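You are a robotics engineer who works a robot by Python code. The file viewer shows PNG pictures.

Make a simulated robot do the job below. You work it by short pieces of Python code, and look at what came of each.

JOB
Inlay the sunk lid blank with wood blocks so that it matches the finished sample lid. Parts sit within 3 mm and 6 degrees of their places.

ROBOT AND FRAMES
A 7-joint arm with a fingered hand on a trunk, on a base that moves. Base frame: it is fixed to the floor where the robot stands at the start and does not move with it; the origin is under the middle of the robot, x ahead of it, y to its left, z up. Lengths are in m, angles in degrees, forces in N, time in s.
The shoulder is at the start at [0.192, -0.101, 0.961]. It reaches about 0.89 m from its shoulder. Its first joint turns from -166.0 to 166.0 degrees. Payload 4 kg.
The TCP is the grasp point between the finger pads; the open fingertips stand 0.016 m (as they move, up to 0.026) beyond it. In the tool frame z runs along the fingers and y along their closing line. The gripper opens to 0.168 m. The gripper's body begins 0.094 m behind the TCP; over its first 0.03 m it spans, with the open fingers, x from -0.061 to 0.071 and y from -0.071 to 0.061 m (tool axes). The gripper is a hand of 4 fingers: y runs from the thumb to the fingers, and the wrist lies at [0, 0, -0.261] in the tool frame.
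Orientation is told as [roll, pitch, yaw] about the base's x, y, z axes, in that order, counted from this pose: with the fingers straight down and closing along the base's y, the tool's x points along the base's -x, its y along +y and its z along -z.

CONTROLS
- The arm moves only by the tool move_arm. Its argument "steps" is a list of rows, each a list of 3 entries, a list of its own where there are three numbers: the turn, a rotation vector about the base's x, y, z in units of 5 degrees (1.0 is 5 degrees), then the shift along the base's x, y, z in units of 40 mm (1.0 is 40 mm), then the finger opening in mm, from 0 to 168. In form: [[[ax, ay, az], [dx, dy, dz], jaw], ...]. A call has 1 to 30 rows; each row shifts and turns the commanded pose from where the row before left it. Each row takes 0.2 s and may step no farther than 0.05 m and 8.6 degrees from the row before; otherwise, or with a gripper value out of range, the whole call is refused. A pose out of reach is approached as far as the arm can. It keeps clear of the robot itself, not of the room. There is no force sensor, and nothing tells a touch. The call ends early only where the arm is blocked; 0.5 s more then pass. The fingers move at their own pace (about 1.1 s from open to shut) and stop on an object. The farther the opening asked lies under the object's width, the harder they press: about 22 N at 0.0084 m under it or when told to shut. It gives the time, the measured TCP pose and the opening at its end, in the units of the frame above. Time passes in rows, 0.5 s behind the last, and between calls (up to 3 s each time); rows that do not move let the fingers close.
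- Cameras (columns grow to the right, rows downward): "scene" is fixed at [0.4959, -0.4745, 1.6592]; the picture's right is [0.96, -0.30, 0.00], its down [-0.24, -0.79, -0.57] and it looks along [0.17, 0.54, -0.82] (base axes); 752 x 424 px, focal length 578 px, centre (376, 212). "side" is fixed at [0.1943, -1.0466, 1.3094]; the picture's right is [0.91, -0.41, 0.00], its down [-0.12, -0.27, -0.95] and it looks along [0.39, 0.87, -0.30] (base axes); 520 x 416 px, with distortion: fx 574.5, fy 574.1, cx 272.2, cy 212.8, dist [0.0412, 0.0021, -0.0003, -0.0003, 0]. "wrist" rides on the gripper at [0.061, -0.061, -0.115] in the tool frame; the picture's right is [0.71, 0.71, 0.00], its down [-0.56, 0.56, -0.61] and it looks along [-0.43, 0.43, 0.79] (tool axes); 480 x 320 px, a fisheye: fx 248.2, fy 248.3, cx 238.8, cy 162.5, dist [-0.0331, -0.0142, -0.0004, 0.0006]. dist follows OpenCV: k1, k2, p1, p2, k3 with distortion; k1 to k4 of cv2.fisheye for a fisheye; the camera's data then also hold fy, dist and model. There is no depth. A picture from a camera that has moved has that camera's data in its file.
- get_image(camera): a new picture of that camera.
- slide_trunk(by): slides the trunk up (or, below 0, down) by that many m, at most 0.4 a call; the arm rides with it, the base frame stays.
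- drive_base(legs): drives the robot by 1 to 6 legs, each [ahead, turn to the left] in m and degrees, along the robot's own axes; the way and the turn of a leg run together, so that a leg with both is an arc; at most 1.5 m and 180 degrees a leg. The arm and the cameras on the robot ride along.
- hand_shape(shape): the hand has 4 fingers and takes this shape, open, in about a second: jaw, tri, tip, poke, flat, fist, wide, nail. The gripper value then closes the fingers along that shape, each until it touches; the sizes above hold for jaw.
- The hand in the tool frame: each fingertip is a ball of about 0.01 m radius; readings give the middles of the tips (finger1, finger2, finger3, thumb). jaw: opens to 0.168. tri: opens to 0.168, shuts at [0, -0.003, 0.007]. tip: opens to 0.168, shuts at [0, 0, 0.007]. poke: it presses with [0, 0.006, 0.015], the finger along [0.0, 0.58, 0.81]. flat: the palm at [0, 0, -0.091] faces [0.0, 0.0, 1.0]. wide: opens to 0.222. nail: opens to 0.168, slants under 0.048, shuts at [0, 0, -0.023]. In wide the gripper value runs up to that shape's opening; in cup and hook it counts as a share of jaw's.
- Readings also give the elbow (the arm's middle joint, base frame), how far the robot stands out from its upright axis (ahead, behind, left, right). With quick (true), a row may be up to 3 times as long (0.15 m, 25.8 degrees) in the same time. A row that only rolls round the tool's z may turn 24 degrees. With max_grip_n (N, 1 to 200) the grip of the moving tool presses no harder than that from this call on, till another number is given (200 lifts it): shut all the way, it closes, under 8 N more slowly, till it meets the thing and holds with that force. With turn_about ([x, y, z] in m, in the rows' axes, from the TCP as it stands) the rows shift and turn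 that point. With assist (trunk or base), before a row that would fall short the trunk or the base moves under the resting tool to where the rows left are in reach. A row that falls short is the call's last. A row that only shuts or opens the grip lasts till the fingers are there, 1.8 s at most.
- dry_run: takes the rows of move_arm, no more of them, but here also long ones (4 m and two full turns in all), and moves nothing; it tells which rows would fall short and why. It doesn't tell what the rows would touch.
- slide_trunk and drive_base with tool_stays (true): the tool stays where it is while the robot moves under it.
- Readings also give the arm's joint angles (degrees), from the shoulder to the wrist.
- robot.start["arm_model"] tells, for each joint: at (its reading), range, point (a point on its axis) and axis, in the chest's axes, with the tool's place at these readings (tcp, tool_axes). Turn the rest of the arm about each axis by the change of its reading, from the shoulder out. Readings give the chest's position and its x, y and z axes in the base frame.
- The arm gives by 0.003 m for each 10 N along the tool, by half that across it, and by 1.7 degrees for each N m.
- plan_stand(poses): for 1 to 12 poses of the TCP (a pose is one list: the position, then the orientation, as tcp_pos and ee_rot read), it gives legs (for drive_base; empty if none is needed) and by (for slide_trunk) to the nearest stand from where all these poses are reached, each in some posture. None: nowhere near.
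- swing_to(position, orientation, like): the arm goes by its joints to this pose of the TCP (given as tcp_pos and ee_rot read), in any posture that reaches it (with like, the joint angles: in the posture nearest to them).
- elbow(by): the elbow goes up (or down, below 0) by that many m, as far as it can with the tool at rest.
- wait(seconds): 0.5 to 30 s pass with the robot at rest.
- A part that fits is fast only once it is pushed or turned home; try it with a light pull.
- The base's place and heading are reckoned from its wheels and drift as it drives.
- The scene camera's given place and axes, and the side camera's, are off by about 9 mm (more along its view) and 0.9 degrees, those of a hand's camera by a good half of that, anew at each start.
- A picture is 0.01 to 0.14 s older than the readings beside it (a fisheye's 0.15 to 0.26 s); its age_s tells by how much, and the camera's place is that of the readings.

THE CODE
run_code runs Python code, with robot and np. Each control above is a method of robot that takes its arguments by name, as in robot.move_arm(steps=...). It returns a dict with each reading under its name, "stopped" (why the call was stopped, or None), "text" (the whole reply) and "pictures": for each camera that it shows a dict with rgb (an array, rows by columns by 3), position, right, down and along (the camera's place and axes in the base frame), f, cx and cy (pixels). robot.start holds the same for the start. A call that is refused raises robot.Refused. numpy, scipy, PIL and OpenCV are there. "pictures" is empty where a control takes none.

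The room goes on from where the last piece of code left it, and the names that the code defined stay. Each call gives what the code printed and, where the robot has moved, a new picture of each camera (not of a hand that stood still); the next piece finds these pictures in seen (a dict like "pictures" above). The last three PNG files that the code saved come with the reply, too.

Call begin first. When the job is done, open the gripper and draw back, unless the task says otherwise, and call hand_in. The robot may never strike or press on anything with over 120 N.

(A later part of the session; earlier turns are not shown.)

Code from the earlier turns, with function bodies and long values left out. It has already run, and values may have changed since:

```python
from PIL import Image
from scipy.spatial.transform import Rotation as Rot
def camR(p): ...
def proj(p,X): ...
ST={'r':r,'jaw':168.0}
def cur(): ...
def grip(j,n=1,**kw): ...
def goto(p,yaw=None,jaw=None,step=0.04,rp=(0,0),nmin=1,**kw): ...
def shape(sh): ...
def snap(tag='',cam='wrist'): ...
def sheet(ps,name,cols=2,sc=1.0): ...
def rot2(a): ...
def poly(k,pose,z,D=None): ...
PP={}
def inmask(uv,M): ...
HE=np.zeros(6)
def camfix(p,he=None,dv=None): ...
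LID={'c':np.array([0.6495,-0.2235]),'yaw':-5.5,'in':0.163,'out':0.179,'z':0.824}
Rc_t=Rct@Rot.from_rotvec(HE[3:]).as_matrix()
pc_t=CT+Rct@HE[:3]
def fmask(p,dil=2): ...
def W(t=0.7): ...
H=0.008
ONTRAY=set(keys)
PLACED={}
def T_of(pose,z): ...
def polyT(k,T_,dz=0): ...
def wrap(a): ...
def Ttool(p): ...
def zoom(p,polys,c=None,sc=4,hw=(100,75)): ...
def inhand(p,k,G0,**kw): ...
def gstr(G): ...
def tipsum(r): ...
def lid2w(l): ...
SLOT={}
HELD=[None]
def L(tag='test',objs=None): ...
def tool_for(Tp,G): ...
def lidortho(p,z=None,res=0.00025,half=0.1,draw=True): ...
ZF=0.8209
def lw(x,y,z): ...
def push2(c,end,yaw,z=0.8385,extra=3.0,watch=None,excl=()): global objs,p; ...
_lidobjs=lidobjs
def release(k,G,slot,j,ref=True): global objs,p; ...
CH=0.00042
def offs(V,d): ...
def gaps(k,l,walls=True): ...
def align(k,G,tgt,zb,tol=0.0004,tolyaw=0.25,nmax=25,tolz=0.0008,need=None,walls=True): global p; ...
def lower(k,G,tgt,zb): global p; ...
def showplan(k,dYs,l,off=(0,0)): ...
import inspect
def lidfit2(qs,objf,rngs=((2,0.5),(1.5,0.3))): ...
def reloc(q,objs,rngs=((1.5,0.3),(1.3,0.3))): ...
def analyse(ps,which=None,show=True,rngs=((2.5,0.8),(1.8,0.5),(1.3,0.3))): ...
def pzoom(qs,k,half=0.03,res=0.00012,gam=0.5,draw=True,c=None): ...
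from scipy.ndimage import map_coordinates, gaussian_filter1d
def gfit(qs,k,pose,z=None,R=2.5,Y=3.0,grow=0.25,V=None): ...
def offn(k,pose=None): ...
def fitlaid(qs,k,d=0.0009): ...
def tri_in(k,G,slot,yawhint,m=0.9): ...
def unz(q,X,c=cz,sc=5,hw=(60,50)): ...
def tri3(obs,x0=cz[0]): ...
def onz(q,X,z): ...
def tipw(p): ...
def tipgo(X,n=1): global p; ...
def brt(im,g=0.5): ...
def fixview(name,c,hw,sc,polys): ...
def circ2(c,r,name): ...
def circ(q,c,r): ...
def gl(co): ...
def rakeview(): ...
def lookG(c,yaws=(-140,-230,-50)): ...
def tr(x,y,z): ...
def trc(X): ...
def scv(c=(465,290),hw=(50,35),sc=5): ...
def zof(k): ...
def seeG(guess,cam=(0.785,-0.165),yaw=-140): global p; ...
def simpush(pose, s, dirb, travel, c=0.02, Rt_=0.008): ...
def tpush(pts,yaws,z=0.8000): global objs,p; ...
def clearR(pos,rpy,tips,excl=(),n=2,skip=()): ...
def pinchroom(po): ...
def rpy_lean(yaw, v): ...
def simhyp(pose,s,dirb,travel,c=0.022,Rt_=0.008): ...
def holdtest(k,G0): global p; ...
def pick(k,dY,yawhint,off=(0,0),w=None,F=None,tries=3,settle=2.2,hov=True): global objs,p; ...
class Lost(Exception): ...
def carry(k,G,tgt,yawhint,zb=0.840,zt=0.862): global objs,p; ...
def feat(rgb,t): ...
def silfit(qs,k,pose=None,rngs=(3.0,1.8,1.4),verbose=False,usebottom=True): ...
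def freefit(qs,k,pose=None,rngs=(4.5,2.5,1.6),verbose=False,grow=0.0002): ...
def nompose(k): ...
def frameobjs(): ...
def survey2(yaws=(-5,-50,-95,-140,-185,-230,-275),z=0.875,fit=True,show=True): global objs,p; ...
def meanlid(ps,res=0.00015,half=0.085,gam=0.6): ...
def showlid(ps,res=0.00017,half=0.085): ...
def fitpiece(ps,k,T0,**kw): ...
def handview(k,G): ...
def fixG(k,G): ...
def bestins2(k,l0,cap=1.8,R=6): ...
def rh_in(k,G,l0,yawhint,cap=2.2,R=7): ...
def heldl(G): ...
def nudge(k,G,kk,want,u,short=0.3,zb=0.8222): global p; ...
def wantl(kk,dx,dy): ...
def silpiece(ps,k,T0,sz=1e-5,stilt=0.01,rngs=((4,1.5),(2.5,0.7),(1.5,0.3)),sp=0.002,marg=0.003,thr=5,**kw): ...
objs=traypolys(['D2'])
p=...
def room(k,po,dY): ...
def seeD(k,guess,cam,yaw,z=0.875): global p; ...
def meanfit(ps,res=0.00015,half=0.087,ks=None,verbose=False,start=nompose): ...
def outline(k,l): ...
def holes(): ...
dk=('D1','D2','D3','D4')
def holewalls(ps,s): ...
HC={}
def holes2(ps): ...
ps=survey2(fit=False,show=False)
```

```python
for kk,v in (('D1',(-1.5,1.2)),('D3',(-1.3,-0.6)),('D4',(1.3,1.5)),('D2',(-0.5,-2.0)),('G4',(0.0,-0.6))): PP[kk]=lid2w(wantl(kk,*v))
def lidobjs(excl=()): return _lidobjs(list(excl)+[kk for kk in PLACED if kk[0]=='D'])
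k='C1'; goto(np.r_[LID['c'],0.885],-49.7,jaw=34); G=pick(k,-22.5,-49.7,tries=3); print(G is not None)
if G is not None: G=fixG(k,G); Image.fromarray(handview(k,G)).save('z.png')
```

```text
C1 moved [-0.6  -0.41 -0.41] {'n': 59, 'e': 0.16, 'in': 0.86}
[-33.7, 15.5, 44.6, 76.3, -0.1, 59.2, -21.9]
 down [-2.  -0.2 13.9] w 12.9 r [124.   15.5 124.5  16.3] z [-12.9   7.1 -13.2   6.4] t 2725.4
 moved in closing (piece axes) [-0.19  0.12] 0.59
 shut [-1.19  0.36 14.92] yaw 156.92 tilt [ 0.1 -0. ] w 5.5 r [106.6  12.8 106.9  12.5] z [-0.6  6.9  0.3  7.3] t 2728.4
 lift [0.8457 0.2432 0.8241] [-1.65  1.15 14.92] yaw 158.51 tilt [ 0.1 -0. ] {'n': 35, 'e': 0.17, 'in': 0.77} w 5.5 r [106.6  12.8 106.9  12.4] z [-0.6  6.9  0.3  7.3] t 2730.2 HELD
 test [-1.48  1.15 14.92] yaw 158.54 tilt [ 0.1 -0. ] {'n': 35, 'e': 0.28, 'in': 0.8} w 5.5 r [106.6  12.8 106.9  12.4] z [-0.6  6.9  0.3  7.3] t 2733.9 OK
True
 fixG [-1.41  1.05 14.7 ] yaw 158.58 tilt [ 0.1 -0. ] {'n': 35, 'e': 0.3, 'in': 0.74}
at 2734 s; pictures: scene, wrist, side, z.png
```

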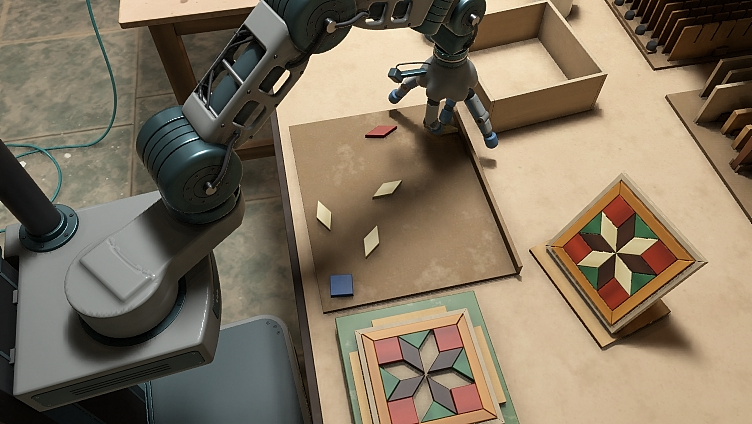

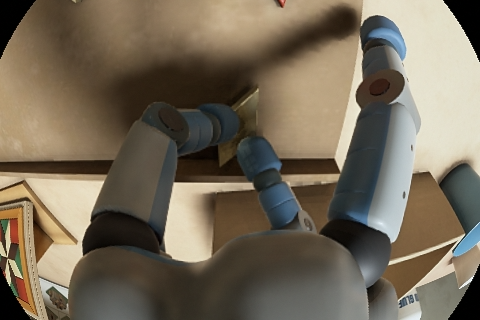

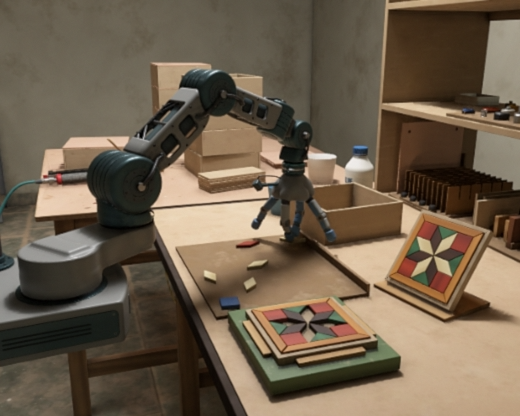

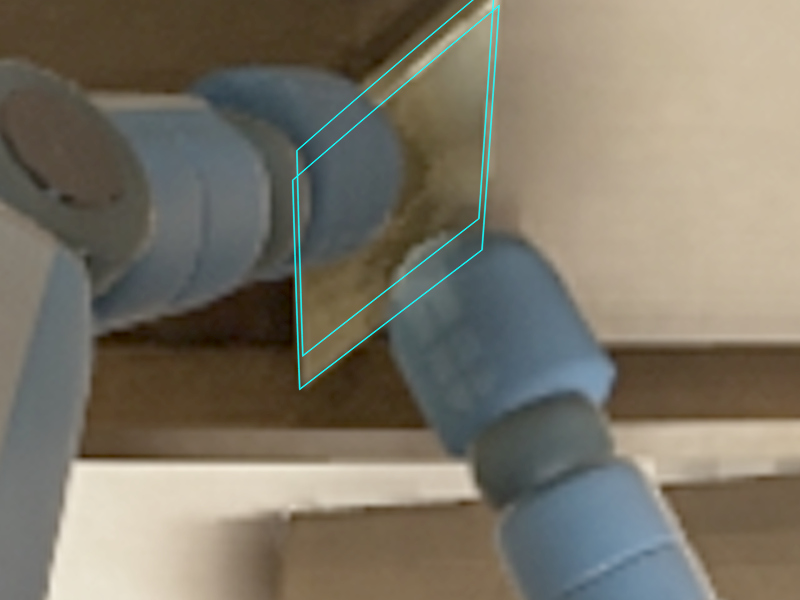

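```python
def carry2(k,G,tgt,yawhint,zb=0.838,zt=0.862):
    global p,objs
    ONTRAY.discard(k); HELD[0]=(k,G); objs=lidobjs(); w0=ST['r']['gripper_width']; pics=[]
    def chk(r):
        if r['gripper_width']<max(0.001,w0-0.004): raise Lost(tipsum(r))
    t,yaw=tool_for(T_of(tgt,zb+H),G); yaw=yawhint+wrap(yaw-yawhint); c,_=cur(); y0=ST['yaw']
    chk(goto(np.r_[c[:2],zt],step=0.008))
    way=[((0.70,0.10),y0),((0.66,-0.03),(y0+yaw)/2),(lw(0,112,0)[:2],yaw),(lw(45,45,0)[:2],yaw),(lw(0,0,0)[:2],yaw)]
    for xy,yw in way:
        if xy[1]>c[1]+0.01: continue
        chk(goto(np.r_[xy,zt],yw,step=0.016)); W(); q=snap('held'); q['M']=fmask(q); q['C']=camfix(q,HE,np.zeros(6)); q['Rt']=camR(q['C'])@Rc_t.T; q['t']=q['C']['position']-q['Rt']@pc_t; pics.append(q)
    goto(np.r_[t[:2],zt],yaw,step=0.016); goto(t,step=0.008); r=W(); p=L('carry',objs); print(tipsum(r)); chk(r); pics.append(p)
    Gs=[]
    for q in pics:
        G1,info=inhand(q,k,G,rngs=((2.5,0.7),(1.5,0.3))); print('  ',gstr(G1),info); Gs.append(G1)
    qa=dict(pics[-1]); qa['rgb']=np.mean([q['rgb'] for q in pics],0).astype(np.uint8)
    for key in list(qa):
        if key not in ('rgb','C','M','Rt','t','tips','cam'): 
            if isinstance(qa[key],np.ndarray) and qa[key].ndim>=2 and qa[key].shape[0]==320: del qa[key]
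    Ga,info=inhand(qa,k,G,rngs=((2.5,0.7),(1.5,0.3))); print(' mean picture',gstr(Ga),info)
    return Ga,qa,pics
G[:2,3]=[-0.0013,0.0004]; Rz=Rot.from_euler('z',-1.2,degrees=True).as_matrix(); G[:3,:3]=Rz@G[:3,:3]; print(gstr(G))
l3=HC['c3'].copy(); tgt=lid2w(l3); Ga,qa,pics=carry2(k,G,tgt,-49.9)
def hv(q,G): return brt(zoom(q,[polyT(k,Ttool(q)@G),polyT(k,Ttool(q)@G,-H)],sc=6,hw=(45,55),c=(Ttool(q)@G)[:3,3][None]),0.7)
sheet([hv(qa,Ga),hv(pics[2],Ga),hv(pics[3],Ga)],'z.png',3)
```

```text
[-1.3  0.4 14.7] yaw 157.38 tilt [ 0.1 -0. ]
w 5.5 r [106.6  12.8 106.9  12.4] z [-0.6  6.9  0.3  7.3] t 2751.1
   [-0.68  0.43 14.7 ] yaw 157.78 tilt [ 0.1 -0. ] {'n': 38, 'e': 0.19, 'in': 0.89}
   [-0.47  0.48 14.7 ] yaw 158.08 tilt [ 0.1 -0. ] {'n': 38, 'e': 0.21, 'in': 0.89}
   [-0.73  0.68 14.69] yaw 158.21 tilt [ 0.1 -0. ] {'n': 38, 'e': 0.13, 'in': 0.89}
   [-0.78  0.77 14.7 ] yaw 158.29 tilt [ 0.1 -0. ] {'n': 38, 'e': 0.16, 'in': 0.95}
   [-0.84  0.86 14.7 ] yaw 158.22 tilt [ 0.1 -0. ] {'n': 38, 'e': 0.16, 'in': 0.89}
   [-0.82  0.8  14.7 ] yaw 158.34 tilt [ 0.1 -0. ] {'n': 38, 'e': 0.16, 'in': 0.97}
 mean picture [-0.63  0.65 14.7 ] yaw 158.21 tilt [ 0.1 -0. ] {'n': 38, 'e': 0.15, 'in': 0.95}
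at 2751 s; pictures: scene, wrist, side, z.png
```

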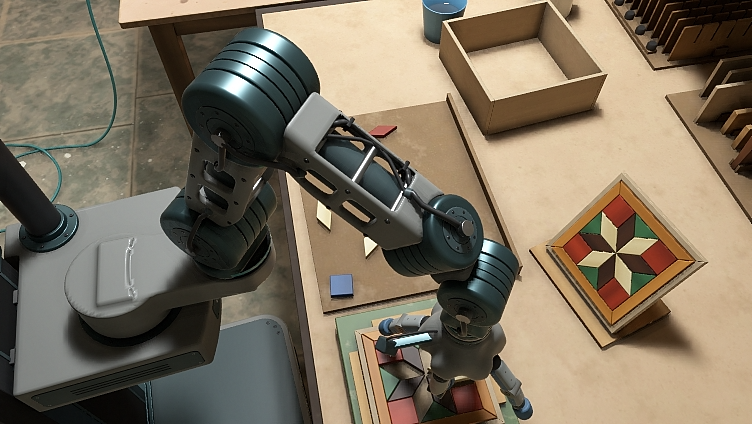

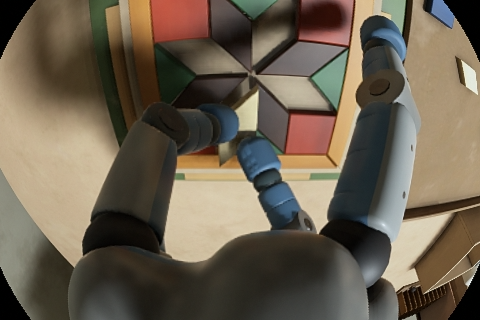

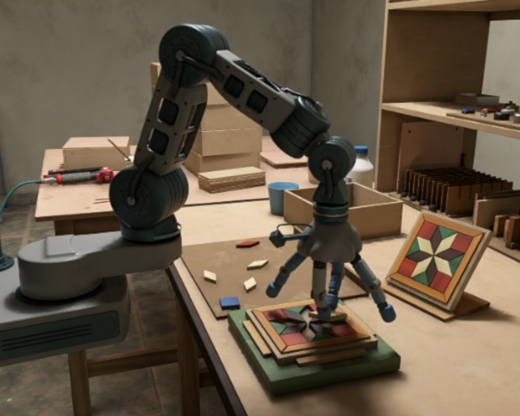

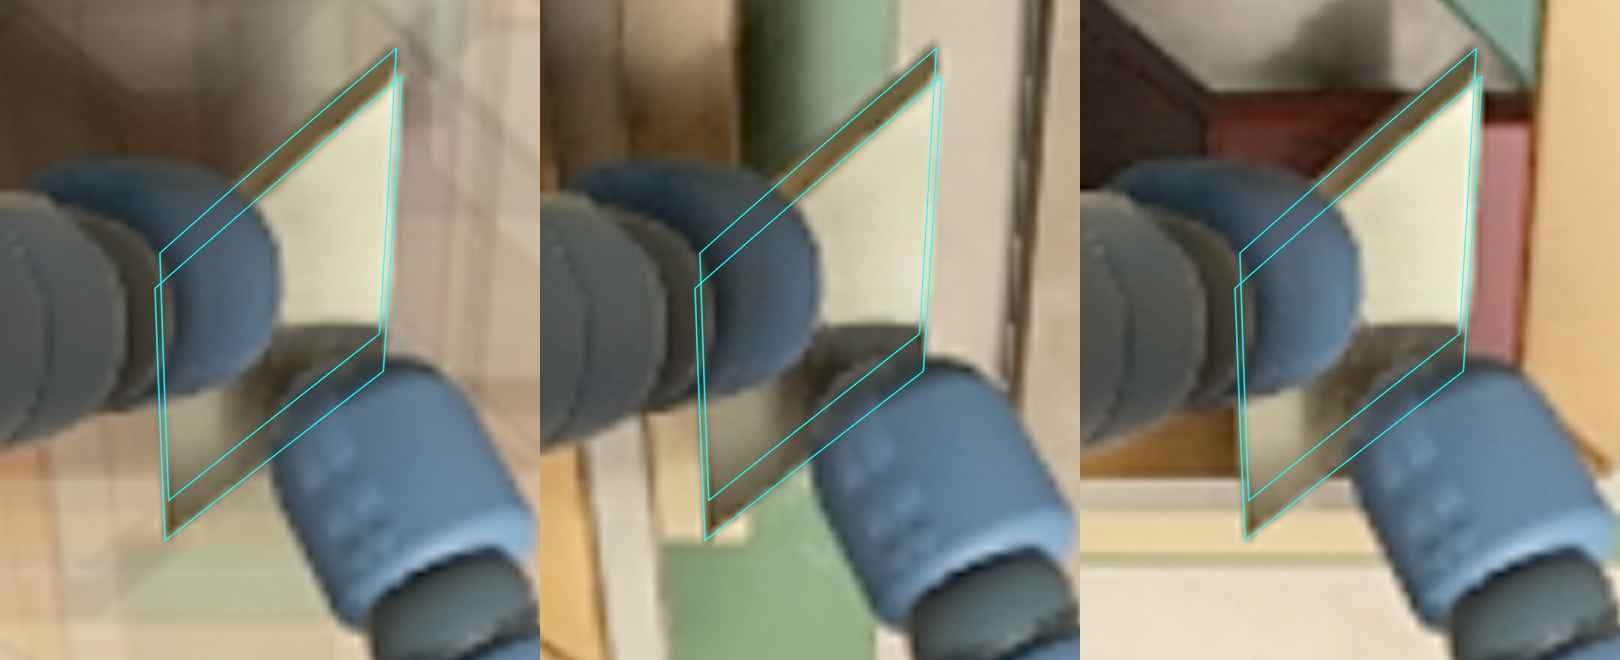

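```python
G=Ga; HELD[0]=(k,G)
def cr_enter(k,G,l,tol=0.0004):
    global p
    tgt=lid2w(l); align(k,G,tgt,0.8301,tol=tol,tolz=0.0005,nmax=20); a=hv(p,G)
    G1=lower(k,G,tgt,0.8270); print(gstr(G1),tipsum(ST['r'])); b=hv(p,G); sheet([a,b],'z.png',2); return G1
G1=cr_enter(k,G,l3)
```

```text
align 4 [-0.28  0.25 -0.07] bottom 0.8304 {'S1': 2.3, 'R2': 1.6, 'G1': 2.91, 'D3': 2.46, 'D4': 1.17, 'D1': 2.44, 'D2': 1.78} 249 0.33
lower 0.827 bottom 0.8266 err [ 1.1   0.93 -0.06] seen [ 1.31  0.95 -0.03] {'n': 38, 'e': 0.15, 'in': 0.97} {'S1': 0.91, 'R2': 2.28, 'G1': 1.44, 'D4': 0.49}
[-0.76  0.8  14.7 ] yaw 158.18 tilt [ 0.1 -0. ] w 5.5 r [106.6  12.8 106.9  12.4] z [-0.6  6.9  0.3  7.3] t 2757.3
at 2757 s; pictures: scene, wrist, side, z.png
```

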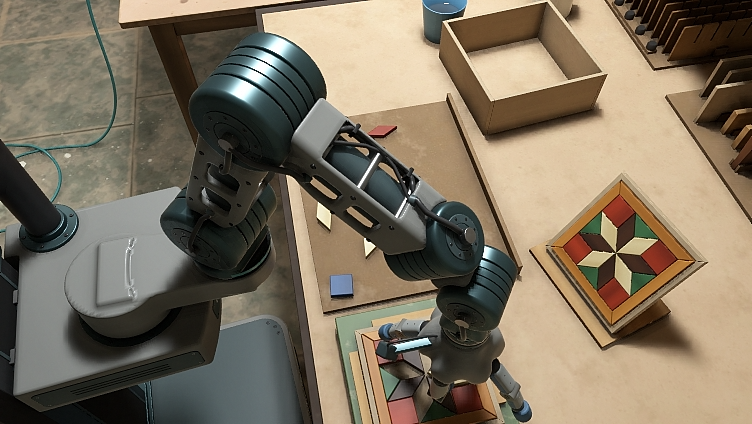

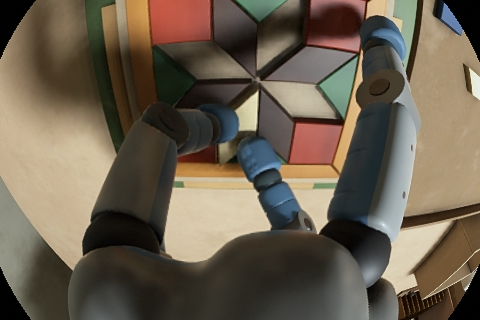

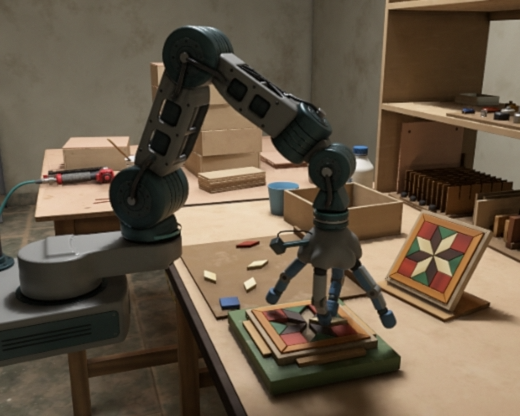

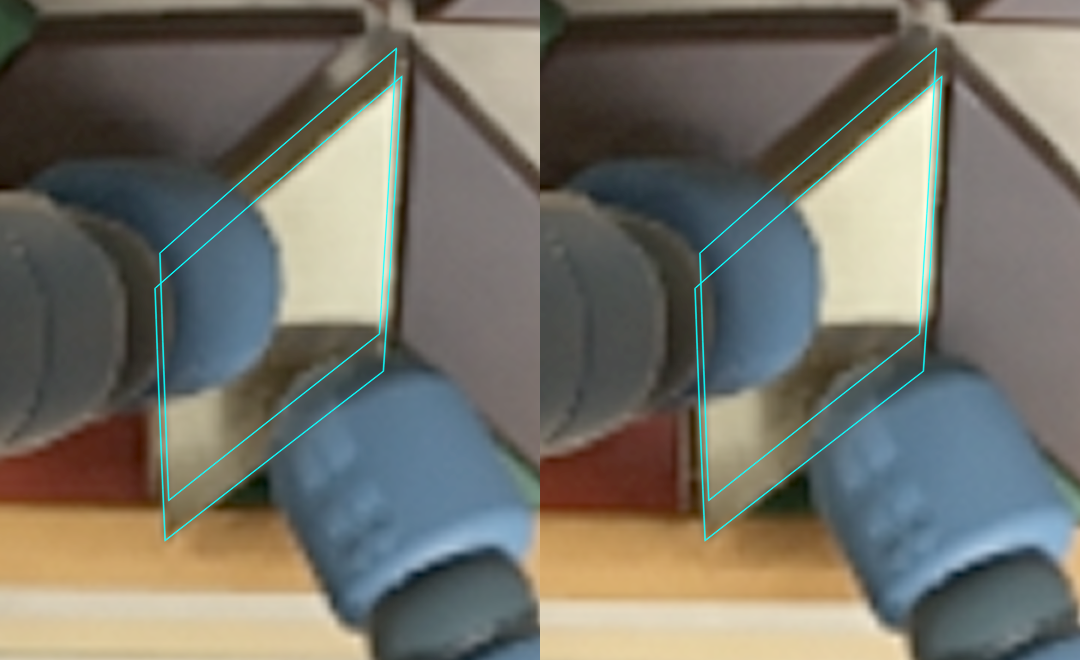

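```python
fin=lid2w(SLOT['c3']+[0.0,-0.0002,0]); lower(k,G,fin,0.8225); align(k,G,fin,0.8222,tol=0.0005,nmax=6,tolz=0.0006)
release(k,G,'c3',16,ref=False)
k='C2'; goto(np.r_[LID['c'],0.875],-139.3,jaw=168,max_grip_n=200); W(); p=L('x',frameobjs()); Image.fromarray(brt(lidortho(p,res=0.00022,half=0.09,draw=False),0.7)).save('z.png')
```

```text
lower 0.8225 bottom 0.823 err [ 0.5   1.13 -0.03] seen [ 0.58  1.27 -0.11] {'n': 38, 'e': 0.14, 'in': 1.0} {'S1': 0.95, 'R2': 2.02, 'G1': 1.66, 'D4': 0.79}
align 1 [ 0.25  0.22 -0.03] bottom 0.8225 {'S1': 1.21, 'R2': 1.11, 'G1': 2.48, 'D4': 1.7, 'D2': 2.19} 247 0.34
 open w 15.9 r [123.2  17.7 123.7  17.8] z [-12.6   6.9 -11.7   7.2] t 2762.1
at 2768 s; pictures: scene, wrist, side, z.png
```

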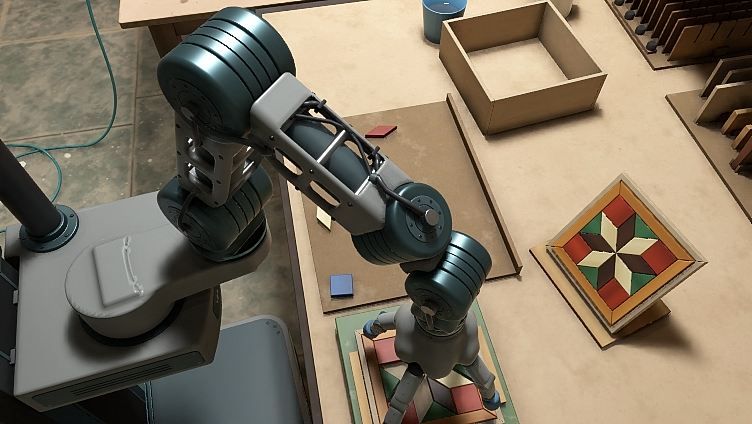

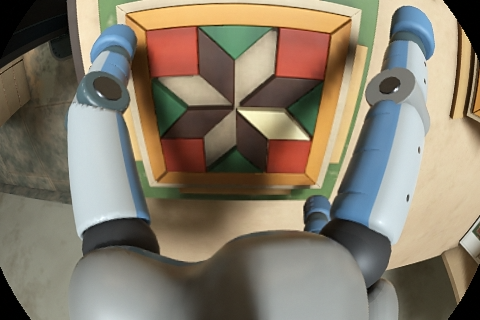

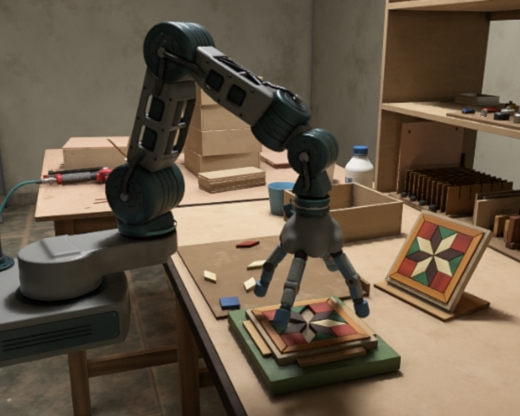

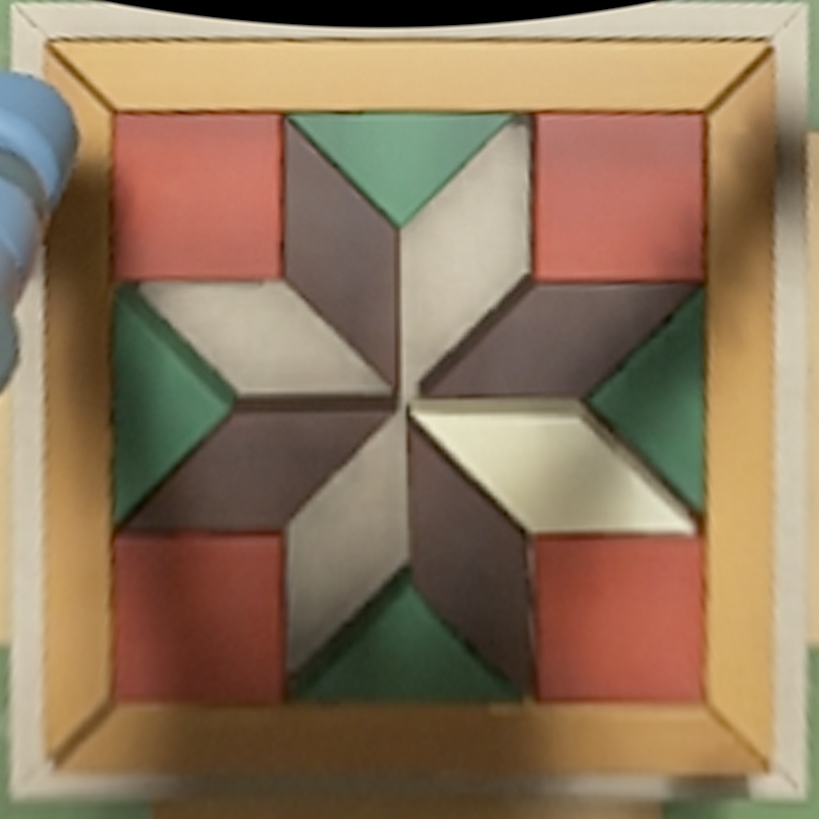

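```python
goto(np.r_[LID['c'],0.88],-162); shape('poke'); grip(0,max_grip_n=3); W(1.5)
push2((11.3,30.0),(12.1,21.9),-162,z=0.8373,extra=0.8,excl=('G1',))
push2((-13.2,-31.5),(-6.8,-30.0),-95,z=0.8373,extra=0.8,excl=('G1',))
goto(np.r_[cur()[0][:2],0.88]); shape('tip'); grip(168,max_grip_n=200)
ps=survey2(fit=False,show=False)
for kk,v in (('D4',(1.3,0.3)),('D2',(0.6,-1.8)),('G1',(0.5,1.0))): PP[kk]=lid2w(wantl(kk,*v))
meanfit(ps); showlid(ps); holes2(ps)
```

```text
down [11.8755 30.0059  0.8375]
  at [11.3964 28.0903  0.8375] cmd [11.9 27.5] [-0.6  1.   6.2]
  at [11.9527 25.9684  0.8375] cmd [12.2 25. ] [-0.6  1.   6.2]
  at [12.5138 23.5149  0.8374] cmd [12.3 22.5] [-0.6  1.   6.2]
  at [11.1716 22.3415  0.8374] cmd [11.9 20.9] [-0.6  1.   6.2]
 down [-14.9429 -32.3694   0.8377]
  at [-12.253  -31.5271   0.8377] cmd [-12.5 -31.7] [-0.6  1.   6.2]
  at [ -9.1001 -31.138    0.8376] cmd [-10.1 -31. ] [-0.6  1.   6.2]
  at [ -6.9328 -30.6097   0.8375] cmd [ -7.9 -29.9] [-0.6  1.   6.2]
  at [ -6.6554 -29.5916   0.8375] cmd [ -7.8 -29.3] [-0.6  1.   6.2]
lid [ 0.646  -0.2253] -4.94 from start [-3.3 -2.8] 0.49 [[-0.5, -0.9, -0.5], [-0.5, -0.3, 0.3], [1.0, -0.2, -1.4], [-0.2, -0.2, -0.1], [0.1, -0.1, 0.0], [0.6, 0.2, 0.2], [-0.5, 1.5, 0.2]]
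[0.2, 0.16, 0.18, 0.15, 0.19, 0.17, 0.19]
S2 s1 [ 0.31  0.46 -0.05] {'n': 949, 'e': 0.13, 'in': 0.96}
S1 s0 [ 0.29 -0.09 -0.04] {'n': 974, 'e': 0.13, 'in': 0.93}
S4 s2 [-0.29  0.81 -0.11] {'n': 944, 'e': 0.19, 'in': 0.98}
S3 s3 [ 0.2  -0.35  0.  ] {'n': 800, 'e': 0.24, 'in': 0.86}
R3 r0 [0.6  0.7  0.44] |0.92| size -0.35 n 16 rms 0.19 
R2 r3 [ 0.52 -0.59 -0.08] |0.79| size -0.36 n 16 rms 0.08 
R4 r2 [-0.75 -0.27  0.49] |0.80| size -0.36 n 16 rms 0.28 
R1 r1 [-0.7   0.95  0.02] |1.18| size -0.31 n 16 rms 0.07 
G2 g1 [-2.21  0.72 -0.33] |2.32| size -0.05 n 12 rms 0.05 
G3 g2 [-0.48 -0.82 -0.39] |0.95| size 0.07 n 12 rms 0.1 
G4 g3 [ 0.17 -0.79 -0.3 ] |0.81| size -0.2 n 12 rms 0.11 
G1 g0 [0.38 1.4  0.08] |1.45| size 0.08 n 12 rms 0.04 
D3 d2 [-1.51 -0.38  1.73] |1.56| size -0.51 n 16 rms 0.15 
D4 d0 [1.97 1.11 1.56] |2.26| size -0.75 n 16 rms 0.15 
D1 d1 [-1.4   0.83 -0.64] |1.63| size -0.38 n 16 rms 0.32 
D2 d3 [ 1.61 -1.49  0.31] |2.19| size -0.94 n 16 rms 0.09 
C1 c3 [-0.05 -0.61  0.09] |0.61| size 0.26 n 16 rms 0.06 
c0 [([-0.7, 0.7], [2.2, 2.25], 3), ([-1.0, 0.0], [2.3, 2.35], 3), ([0.7, -0.7], [1.45, 1.18], 2), ([1.0, -0.0], [1.0, 0.95], 3)] play 3.54 3.3 centre [-0.68 -0.03] {'S2': 1.65, 'R3': 1.53, 'G2': 2.32, 'D3': 2.48, 'D4': 1.21, 'D1': 0.91}
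c1 [([-0.7, -0.7], [1.75, 1.28], 2), ([-0.0, -1.0], [1.2, 1.55], 2), ([0.7, 0.7], [0.4, 0.45], 3), ([0.0, 1.0], [-1.1, 1.25], 3)] play 1.94 1.45 centre [-0.12 -0.65] {'S4': 1.31, 'R1': 1.99, 'G3': 1.05, 'D3': -0.98, 'D1': 0.02}
c2 [([0.7, -0.7], [1.03, 1.15], 2), ([1.0, 0.0], [2.05, 2.0], 3), ([-0.7, 0.7], [1.2, 1.0], 3), ([-1.0, -0.0], [1.25, 1.6], 3)] play 2.19 3.45 centre [0.3  0.31] {'S3': 1.84, 'R4': 1.3, 'G4': 1.4, 'D3': 0.91, 'D1': 2.69, 'D2': 1.37}
at 2820 s; pictures: scene, wrist, side, s.png
```

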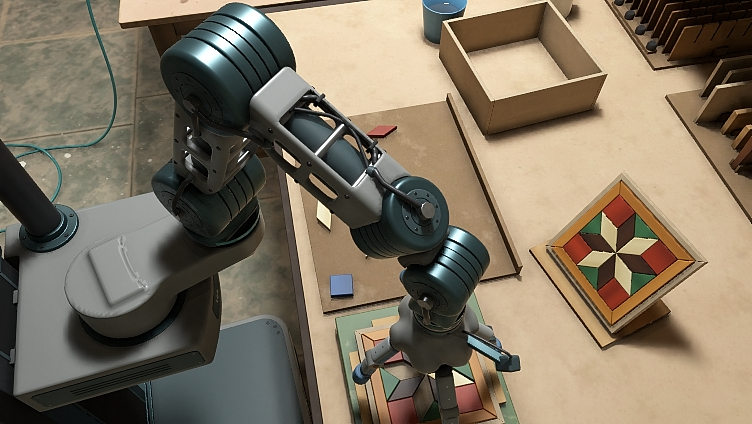

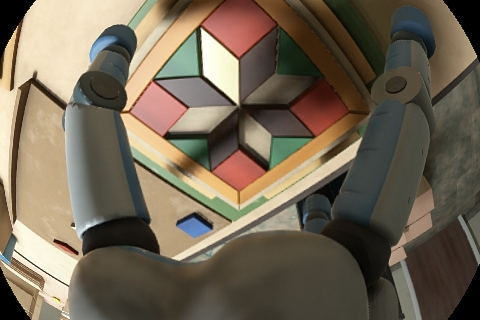

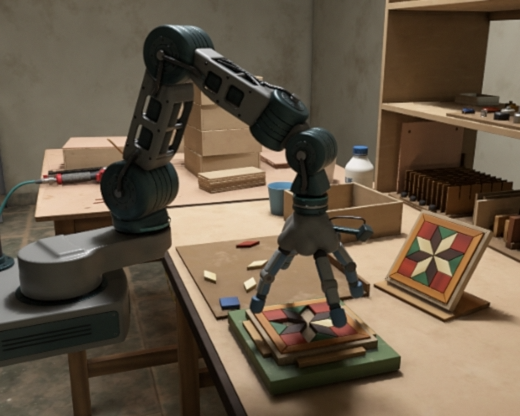

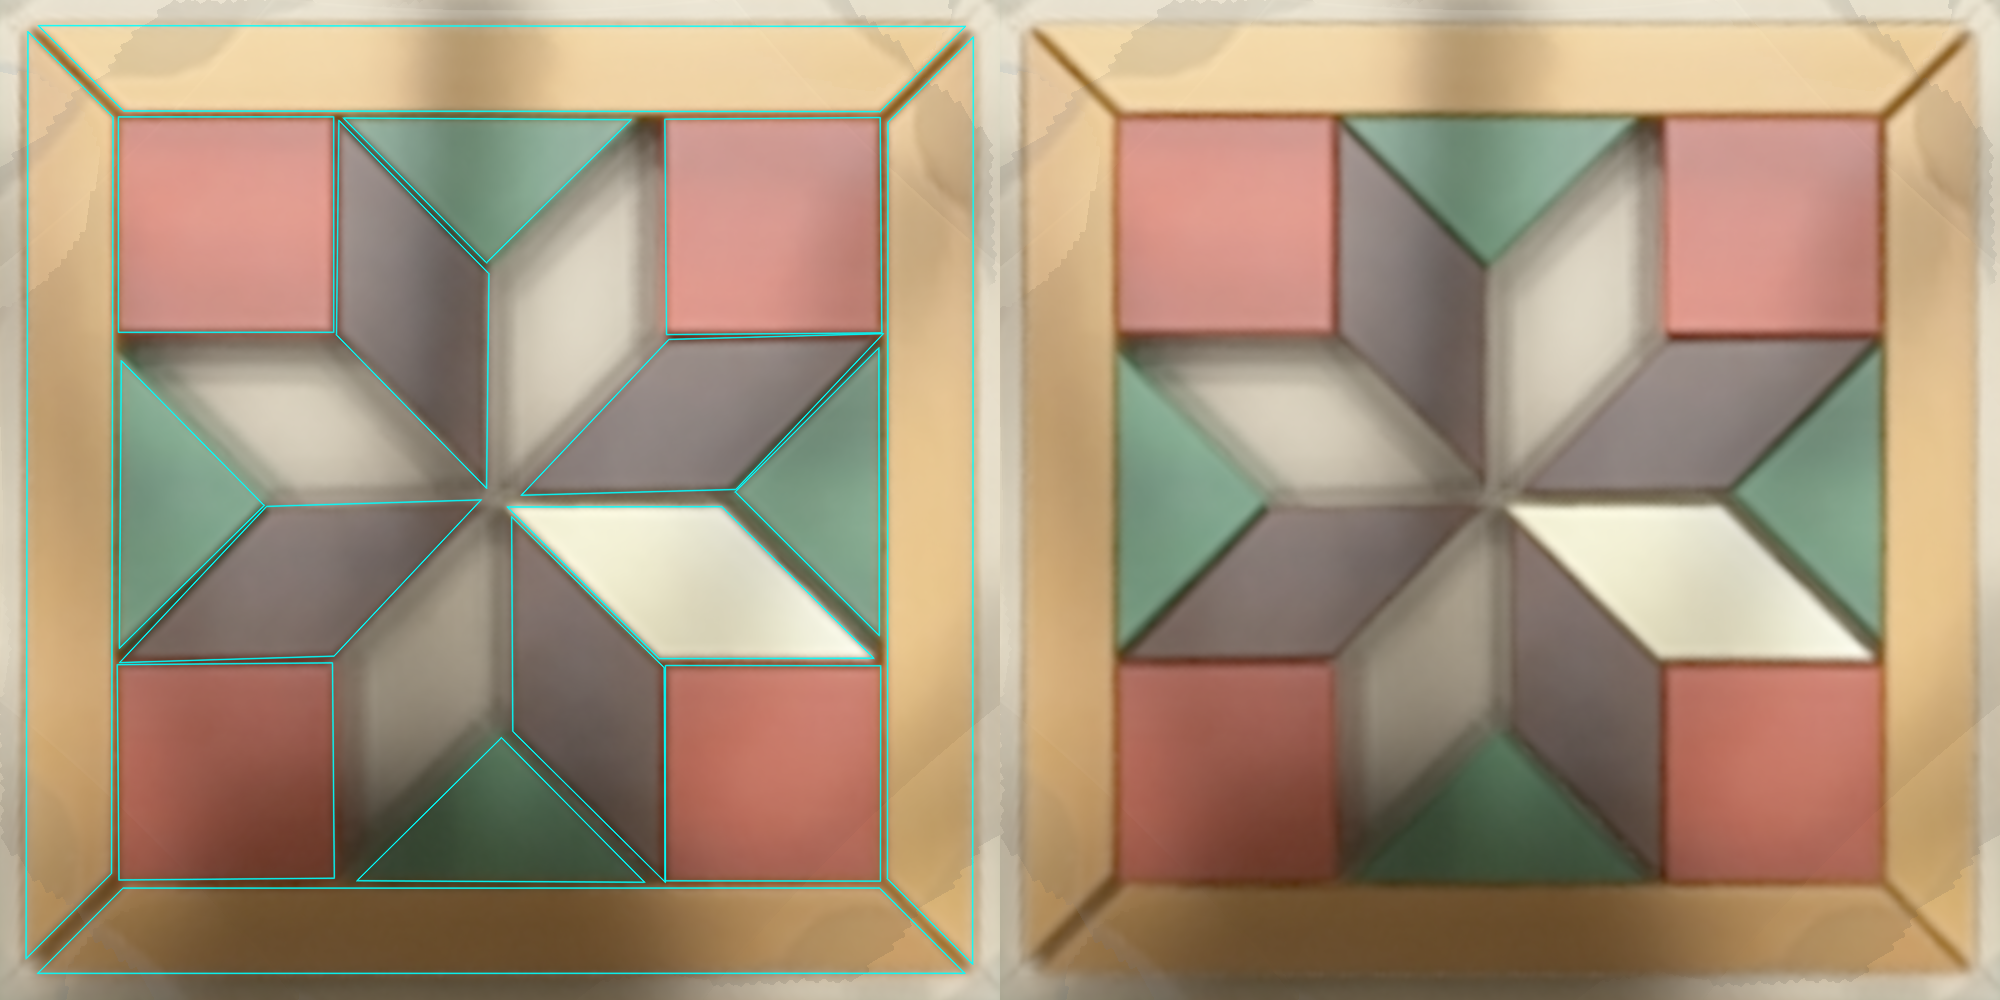

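```python
def cream(k,dY,yawpick,slot,sym,yawplace):
    global p
    goto(np.r_[LID['c'],0.885],yawpick,jaw=34,max_grip_n=200); G=pick(k,dY,yawpick,tries=3)
    if G is None: return None,None
    G=fixG(k,G); l=HC[slot]+[0,0,sym]; Ga,qa,pics=carry2(k,G,lid2w(l),yawplace); HELD[0]=(k,Ga)
    Image.fromarray(hv(qa,Ga)).save('y.png'); return Ga,l
k='C2'; G,l=cream(k,-22.5,-184.3,'c0',180,-139.9)
if G is not None: G1=cr_enter(k,G,l)
```

```text
C2 moved [0.2  0.51 0.31] {'n': 49, 'e': 0.11, 'in': 0.94}
[-46.3, 44.4, 18.3, 121.1, 0.0, 41.0, 96.2]
 down [-0.4  0.6 12.7] w 13.9 r [124.1  15.  123.9  16. ] z [-12.4   7.1 -12.8   7.6] t 2837.5
 moved in closing (piece axes) [-0.24 -0.45] 0.14
 shut [-0.62  0.12 15.3 ] yaw 157.49 tilt [ 0.2 -0.1] w 0.5 r [105.9  13.  105.4  12.1] z [-0.2  8.1 -0.9  8.9] t 2840.5
 lift [0.7014 0.1332 0.8224] [-0.37  0.64 15.3 ] yaw 157.76 tilt [ 0.2 -0.1] {'n': 37, 'e': 0.11, 'in': 0.89} w 0.1 r [105.9  13.  105.4  12.1] z [-0.2  8.1 -0.9  8.9] t 2842.4 HELD
 test [-0.38  0.63 15.3 ] yaw 157.82 tilt [ 0.2 -0.1] {'n': 38, 'e': 0.11, 'in': 0.89} w 0.1 r [107.4  13.  105.4  12.1] z [-0.3  8.1 -0.9  8.9] t 2846.1 weak
C2 moved [ 0.39 -2.59  0.04] {'n': 51, 'e': 0.13, 'in': 0.92}
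 down [-0.2 -0.1 12.8] w 14.1 r [123.9  15.6 124.   16.1] z [-12.7   5.6 -12.9   5.6] t 2859.5
 moved in closing (piece axes) [1.07 1.  ] -0.1
 shut [ 0.06  0.36 14.04] yaw 157.74 tilt [ 0.2 -0.3] w 2.7 r [107.   13.7 107.5  11.7] z [0.3 7.1 0.  7.9] t 2862.4
 lift [0.7024 0.132  0.8229] [ 0.32  0.64 14.04] yaw 157.63 tilt [ 0.2 -0.3] {'n': 38, 'e': 0.17, 'in': 0.84} w 2.7 r [107.   13.7 107.5  11.7] z [0.3 8.5 0.  7.9] t 2864.3 HELD
 test [ 0.34  0.66 14.04] yaw 157.65 tilt [ 0.2 -0.3] {'n': 36, 'e': 0.14, 'in': 0.89} w 2.7 r [107.   13.7 107.5  11.7] z [0.3 8.5 0.  7.9] t 2868.0 OK
 fixG [ 0.31  0.66 14.04] yaw 157.66 tilt [ 0.2 -0.3] {'n': 37, 'e': 0.13, 'in': 0.86}
w 2.7 r [107.   13.7 107.5  11.7] z [0.3 8.5 0.  7.9] t 2883.0
   [ 0.56  0.72 14.04] yaw 157.33 tilt [ 0.1 -0.3] {'n': 34, 'e': 0.15, 'in': 0.97}
   [ 0.31  0.66 14.04] yaw 157.42 tilt [ 0.2 -0.3] {'n': 37, 'e': 0.09, 'in': 1.0}
   [ 0.46  0.66 14.04] yaw 157.70 tilt [ 0.2 -0.3] {'n': 37, 'e': 0.16, 'in': 0.89}
   [ 0.4   0.61 14.04] yaw 157.97 tilt [ 0.2 -0.3] {'n': 35, 'e': 0.16, 'in': 1.0}
   [ 0.23  0.69 14.04] yaw 157.92 tilt [ 0.2 -0.3] {'n': 37, 'e': 0.2, 'in': 0.89}
   [ 0.4   0.7  14.04] yaw 157.75 tilt [ 0.2 -0.3] {'n': 36, 'e': 0.16, 'in': 0.86}
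 mean picture [ 0.36  0.66 14.04] yaw 157.79 tilt [ 0.2 -0.3] {'n': 35, 'e': 0.16, 'in': 0.89}
align 12 [-0.04  0.18 -0.27] bottom 0.8306 {'S2': 1.52, 'R3': 1.42, 'G2': 2.3, 'D3': 2.42, 'D4': 1.34, 'D1': 0.9, 'C1': 2.14} 390 0.28
lower 0.827 bottom 0.8267 err [ 0.13  0.22 -0.25] seen [ 0.16  0.05 -0.45] {'n': 37, 'e': 0.18, 'in': 0.86} {'S2': 1.48, 'R3': 1.27, 'G2': 2.38, 'D3': 2.59, 'D4': 1.25, 'D1': 1.06, 'C1': 2.04}
[ 0.26  0.81 14.03] yaw 157.99 tilt [ 0.2 -0.3] w 2.7 r [107.   13.7 107.5  11.7] z [0.3 8.5 0.  7.9] t 2900.0
at 2900 s; pictures: scene, wrist, side, y.png, z.png
```

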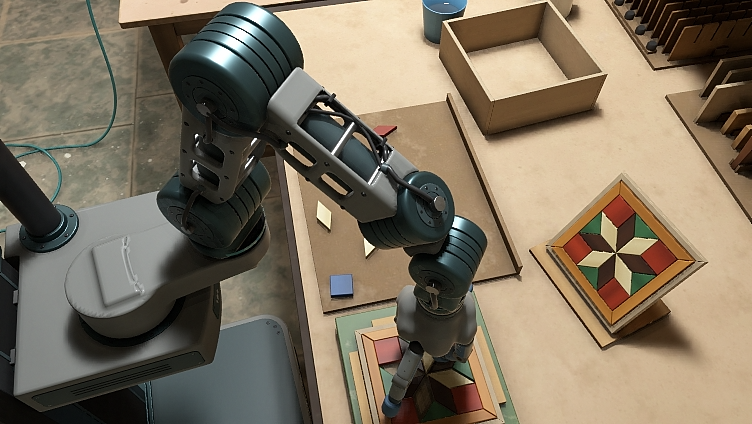

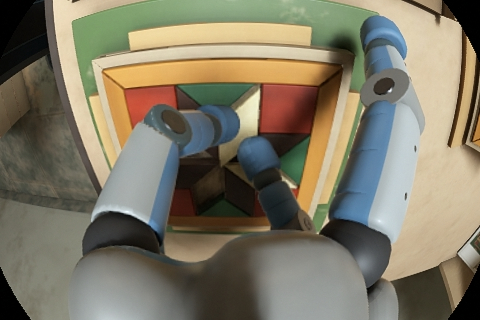

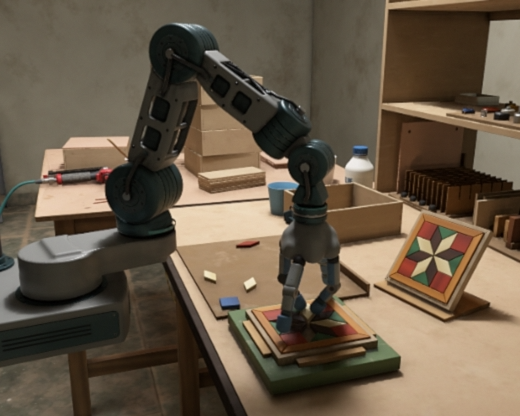

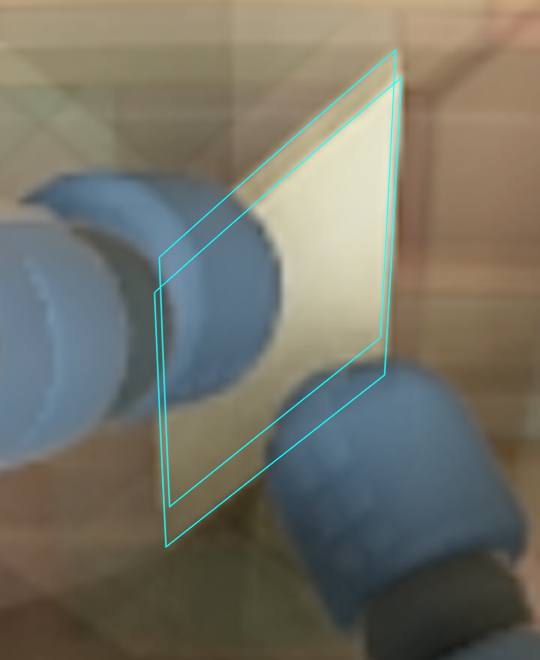

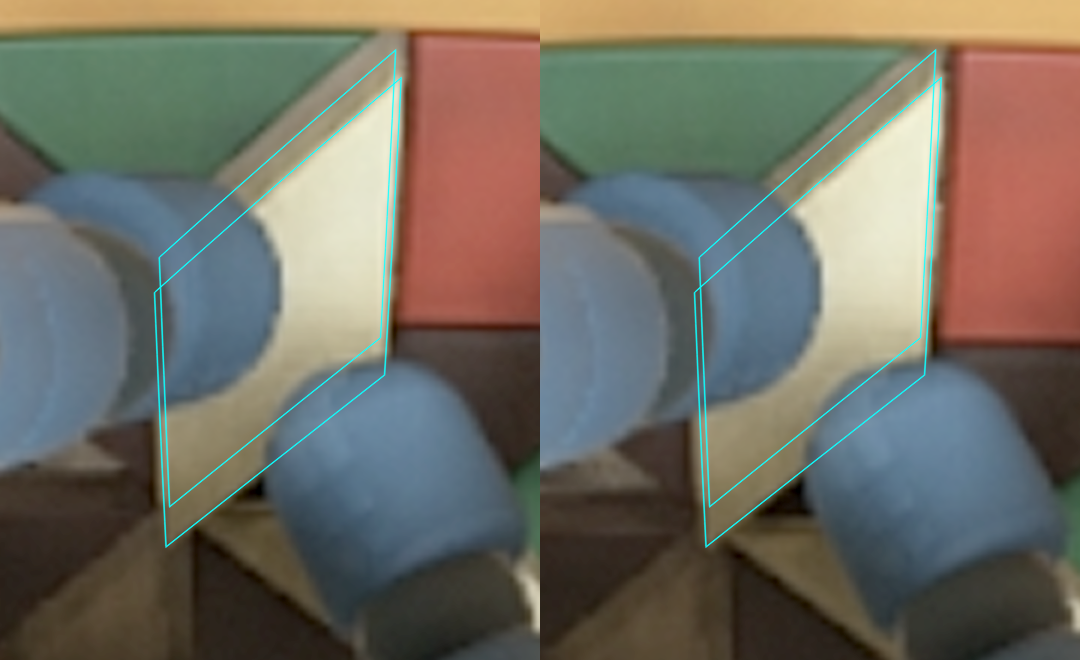

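```python
exec(inspect.getsource(pick).replace("held=ST['r']['gripper_width']>0.002","held=True"))
fin=lid2w(SLOT['c0']+[0.0001,0.0002,180]); lower(k,G,fin,0.8225); align(k,G,fin,0.8222,tol=0.0005,nmax=6,tolz=0.0006)
release(k,G,'c0',16,ref=False)
for kk,v in (('D1',(-1.5,1.2)),('D3',(-1.3,-0.6)),('D4',(1.4,0.8)),('D2',(1.2,-1.3))): PP[kk]=lid2w(wantl(kk,*v))
k='C4'; showplan(k,[22.5,-22.5],SLOT['c2']); showplan('C3',[22.5,-22.5],SLOT['c2'])
goto(np.r_[LID['c'],0.875],-139.3,jaw=168,max_grip_n=200); W(); p=L('x',frameobjs()); Image.fromarray(brt(lidortho(p,res=0.00022,half=0.09,draw=False),0.7)).save('z.png')
```

```text
lower 0.8225 bottom 0.8221 err [-1.58  0.22 -0.27] seen [-1.59 -0.25 -0.57] {'n': 37, 'e': 0.15, 'in': 1.0} {'S2': 1.26, 'R3': 2.19, 'G2': 1.57, 'D3': 1.82, 'D4': 2.09, 'D1': 0.12, 'C1': 2.88}
align 5 [ 1.17 -0.15 -0.22] bottom 0.8218 {'S2': 1.62, 'R3': -0.53, 'D4': -0.16, 'D1': 2.87, 'C1': 1.71} 377 0.27
 open w 15.4 r [124.5  18.6 124.1  16.9] z [-12.    7.1 -14.    6.3] t 2911.2
[22.5, -101.4, -94.9, 123.0, (5.5, 'tray'), 242.6]
[22.5, -101.4, -274.9, 41.0, (5.5, 'tray'), 422.6]
[-22.5, -146.4, -139.9, 133.0, (2.8, 'xb'), 242.6]
[22.5, -63.1, -94.9, 123.0, (2.8, 'C4'), 242.6]
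[-22.5, -108.1, -139.9, 156.0, (5.5, 'tray'), 242.6]
at 2915 s; pictures: scene, wrist, side, z.png
```

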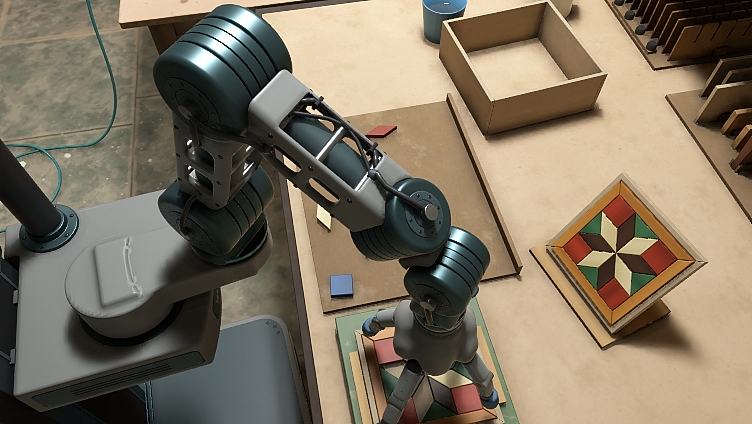

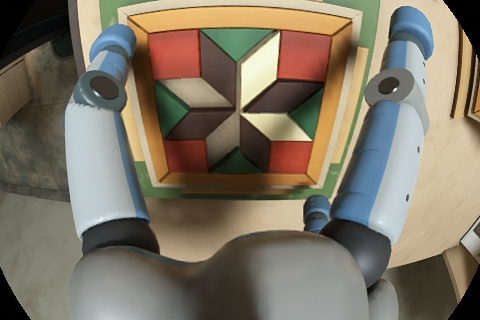

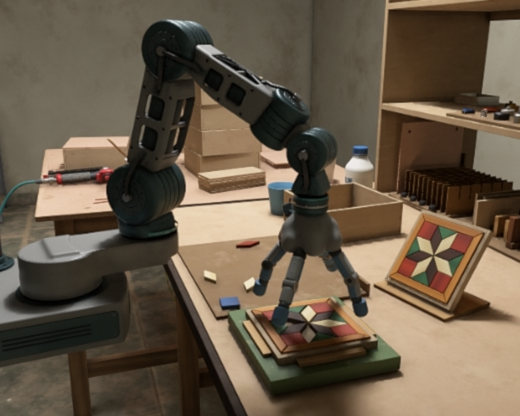

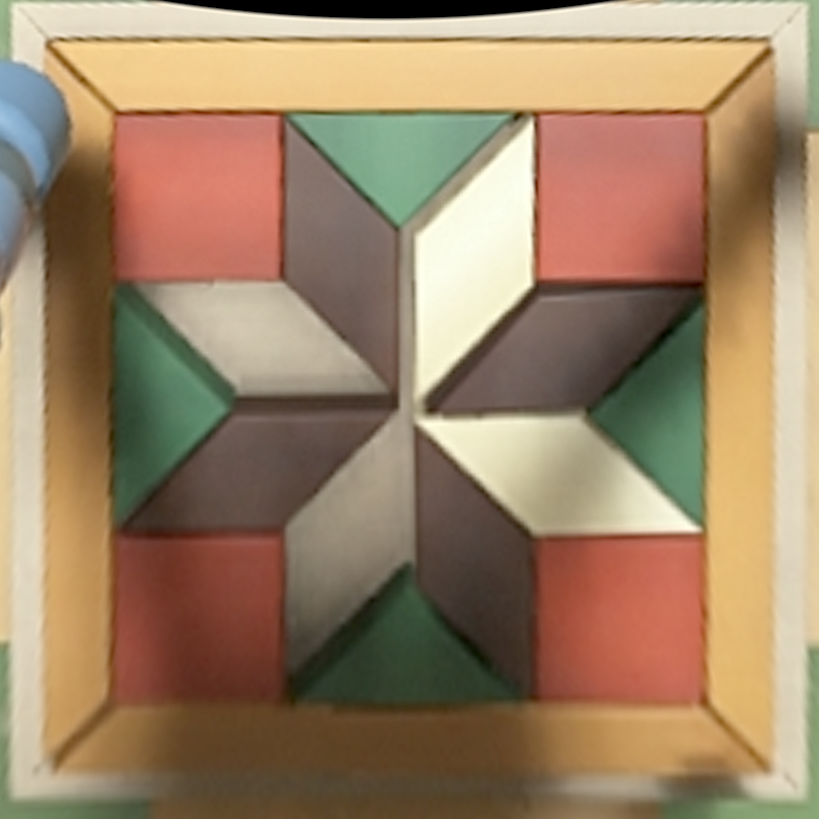

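```python
goto(np.r_[LID['c'],0.88],-58); shape('poke'); grip(0,max_grip_n=3); W(1.5)
push2((-33.0,14.0),(-27.2,17.9),-58,z=0.8373,extra=0.8,excl=('G2','C1','C2','G1'))
goto(np.r_[cur()[0][:2],0.88]); shape('tip'); grip(168,max_grip_n=200)
ps=survey2(fit=False,show=False)
for kk,v in (('D4',(1.4,-0.3)),('D1',(-0.2,1.4)),('G2',(-1.0,0.7)),('G1',(0.5,0.3))): PP[kk]=lid2w(wantl(kk,*v))
meanfit(ps); showlid(ps); holes2(ps)
```

```text
down [-32.0165  13.3574   0.8371]
  at [-29.6102  14.8868   0.837 ] cmd [-30.2  15.1] [-0.4  0.2  8. ]
  at [-27.8971  15.987    0.8379] cmd [-28.6  17. ] [-0.4  0.2  8. ]
  at [-27.4422  18.2545   0.8378] cmd [-27.9  18.9] [-0.4  0.2  8. ]
lid [ 0.646 -0.225] -4.96 from start [-3.4 -2.5] 0.47 [[0.2, 1.5, -0.8], [0.5, -0.4, 0.4], [-1.1, -0.5, -0.5], [0.6, -0.2, -0.8], [0.2, 0.1, 0.4], [-0.1, 0.7, -0.1], [-0.4, -1.3, 0.0]]
[0.18, 0.13, 0.2, 0.16, 0.18, 0.14, 0.2]
S2 s1 [ 0.37  0.46 -0.  ] {'n': 953, 'e': 0.15, 'in': 0.95}
S1 s0 [ 0.3  -0.05 -0.08] {'n': 972, 'e': 0.13, 'in': 0.94}
S4 s2 [-0.29  0.84 -0.11] {'n': 915, 'e': 0.15, 'in': 0.97}
S3 s3 [ 0.26 -0.35 -0.01] {'n': 771, 'e': 0.26, 'in': 0.83}
R3 r0 [ 0.79  0.68 -0.12] |1.04| size -0.34 n 16 rms 0.19 
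R2 r3 [ 0.53 -0.77  0.39] |0.93| size -0.37 n 16 rms 0.18 
R4 r2 [-0.69 -0.3   0.8 ] |0.75| size -0.31 n 16 rms 0.3 
R1 r1 [-0.63  0.8   0.1 ] |1.02| size -0.27 n 16 rms 0.11 
G2 g1 [-1.51  0.66 -0.16] |1.65| size 0.05 n 12 rms 0.04 
G3 g2 [-0.62 -0.95 -0.25] |1.13| size -0.07 n 12 rms 0.05 
G4 g3 [-0.05 -0.58 -0.23] |0.58| size -0.05 n 12 rms 0.46 
G1 g0 [ 0.52 -1.14 -0.06] |1.25| size -0.08 n 12 rms 0.09 
D3 d2 [-1.36 -0.22  2.09] |1.38| size -0.53 n 16 rms 0.17 
D4 d0 [ 2.22 -0.56  2.75] |2.29| size -0.55 n 16 rms 0.11 
D1 d1 [0.47 0.86 3.56] |0.98| size 0.12 n 14 rms 0.4 
D2 d3 [ 1.4  -2.15  1.02] |2.57| size -1.01 n 16 rms 0.14 
C1 c3 [ 0.21 -1.26  1.27] |1.28| size 0.31 n 16 rms 0.06 
C2 c0 [0.94 0.05 0.24] |0.94| size 0.35 n 16 rms 0.06 
c1 [([-0.7, -0.7], [1.85, 1.38], 2), ([-0.0, -1.0], [1.15, 1.68], 2), ([0.7, 0.7], [1.05, 0.95], 3), ([0.0, 1.0], [-1.3, -1.25], 3)] play 2.61 0.14 centre [ 0.91 -1.34] {'S4': 2.34, 'R1': 2.5, 'G3': 1.54, 'D3': -2.02, 'D1': 1.23, 'D2': 2.51, 'C2': 2.02}
c2 [([0.7, -0.7], [1.2, 1.15], 2), ([1.0, 0.0], [1.5, 1.8], 3), ([-0.7, 0.7], [1.25, 1.15], 3), ([-1.0, -0.0], [1.4, 1.35], 3)] play 2.38 3.03 centre [0.14 0.16] {'S3': 1.68, 'R4': 0.98, 'G4': 1.13, 'D3': 0.86, 'D2': 0.94, 'C2': 2.29}
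at 2952 s; pictures: scene, wrist, side, s.png
```

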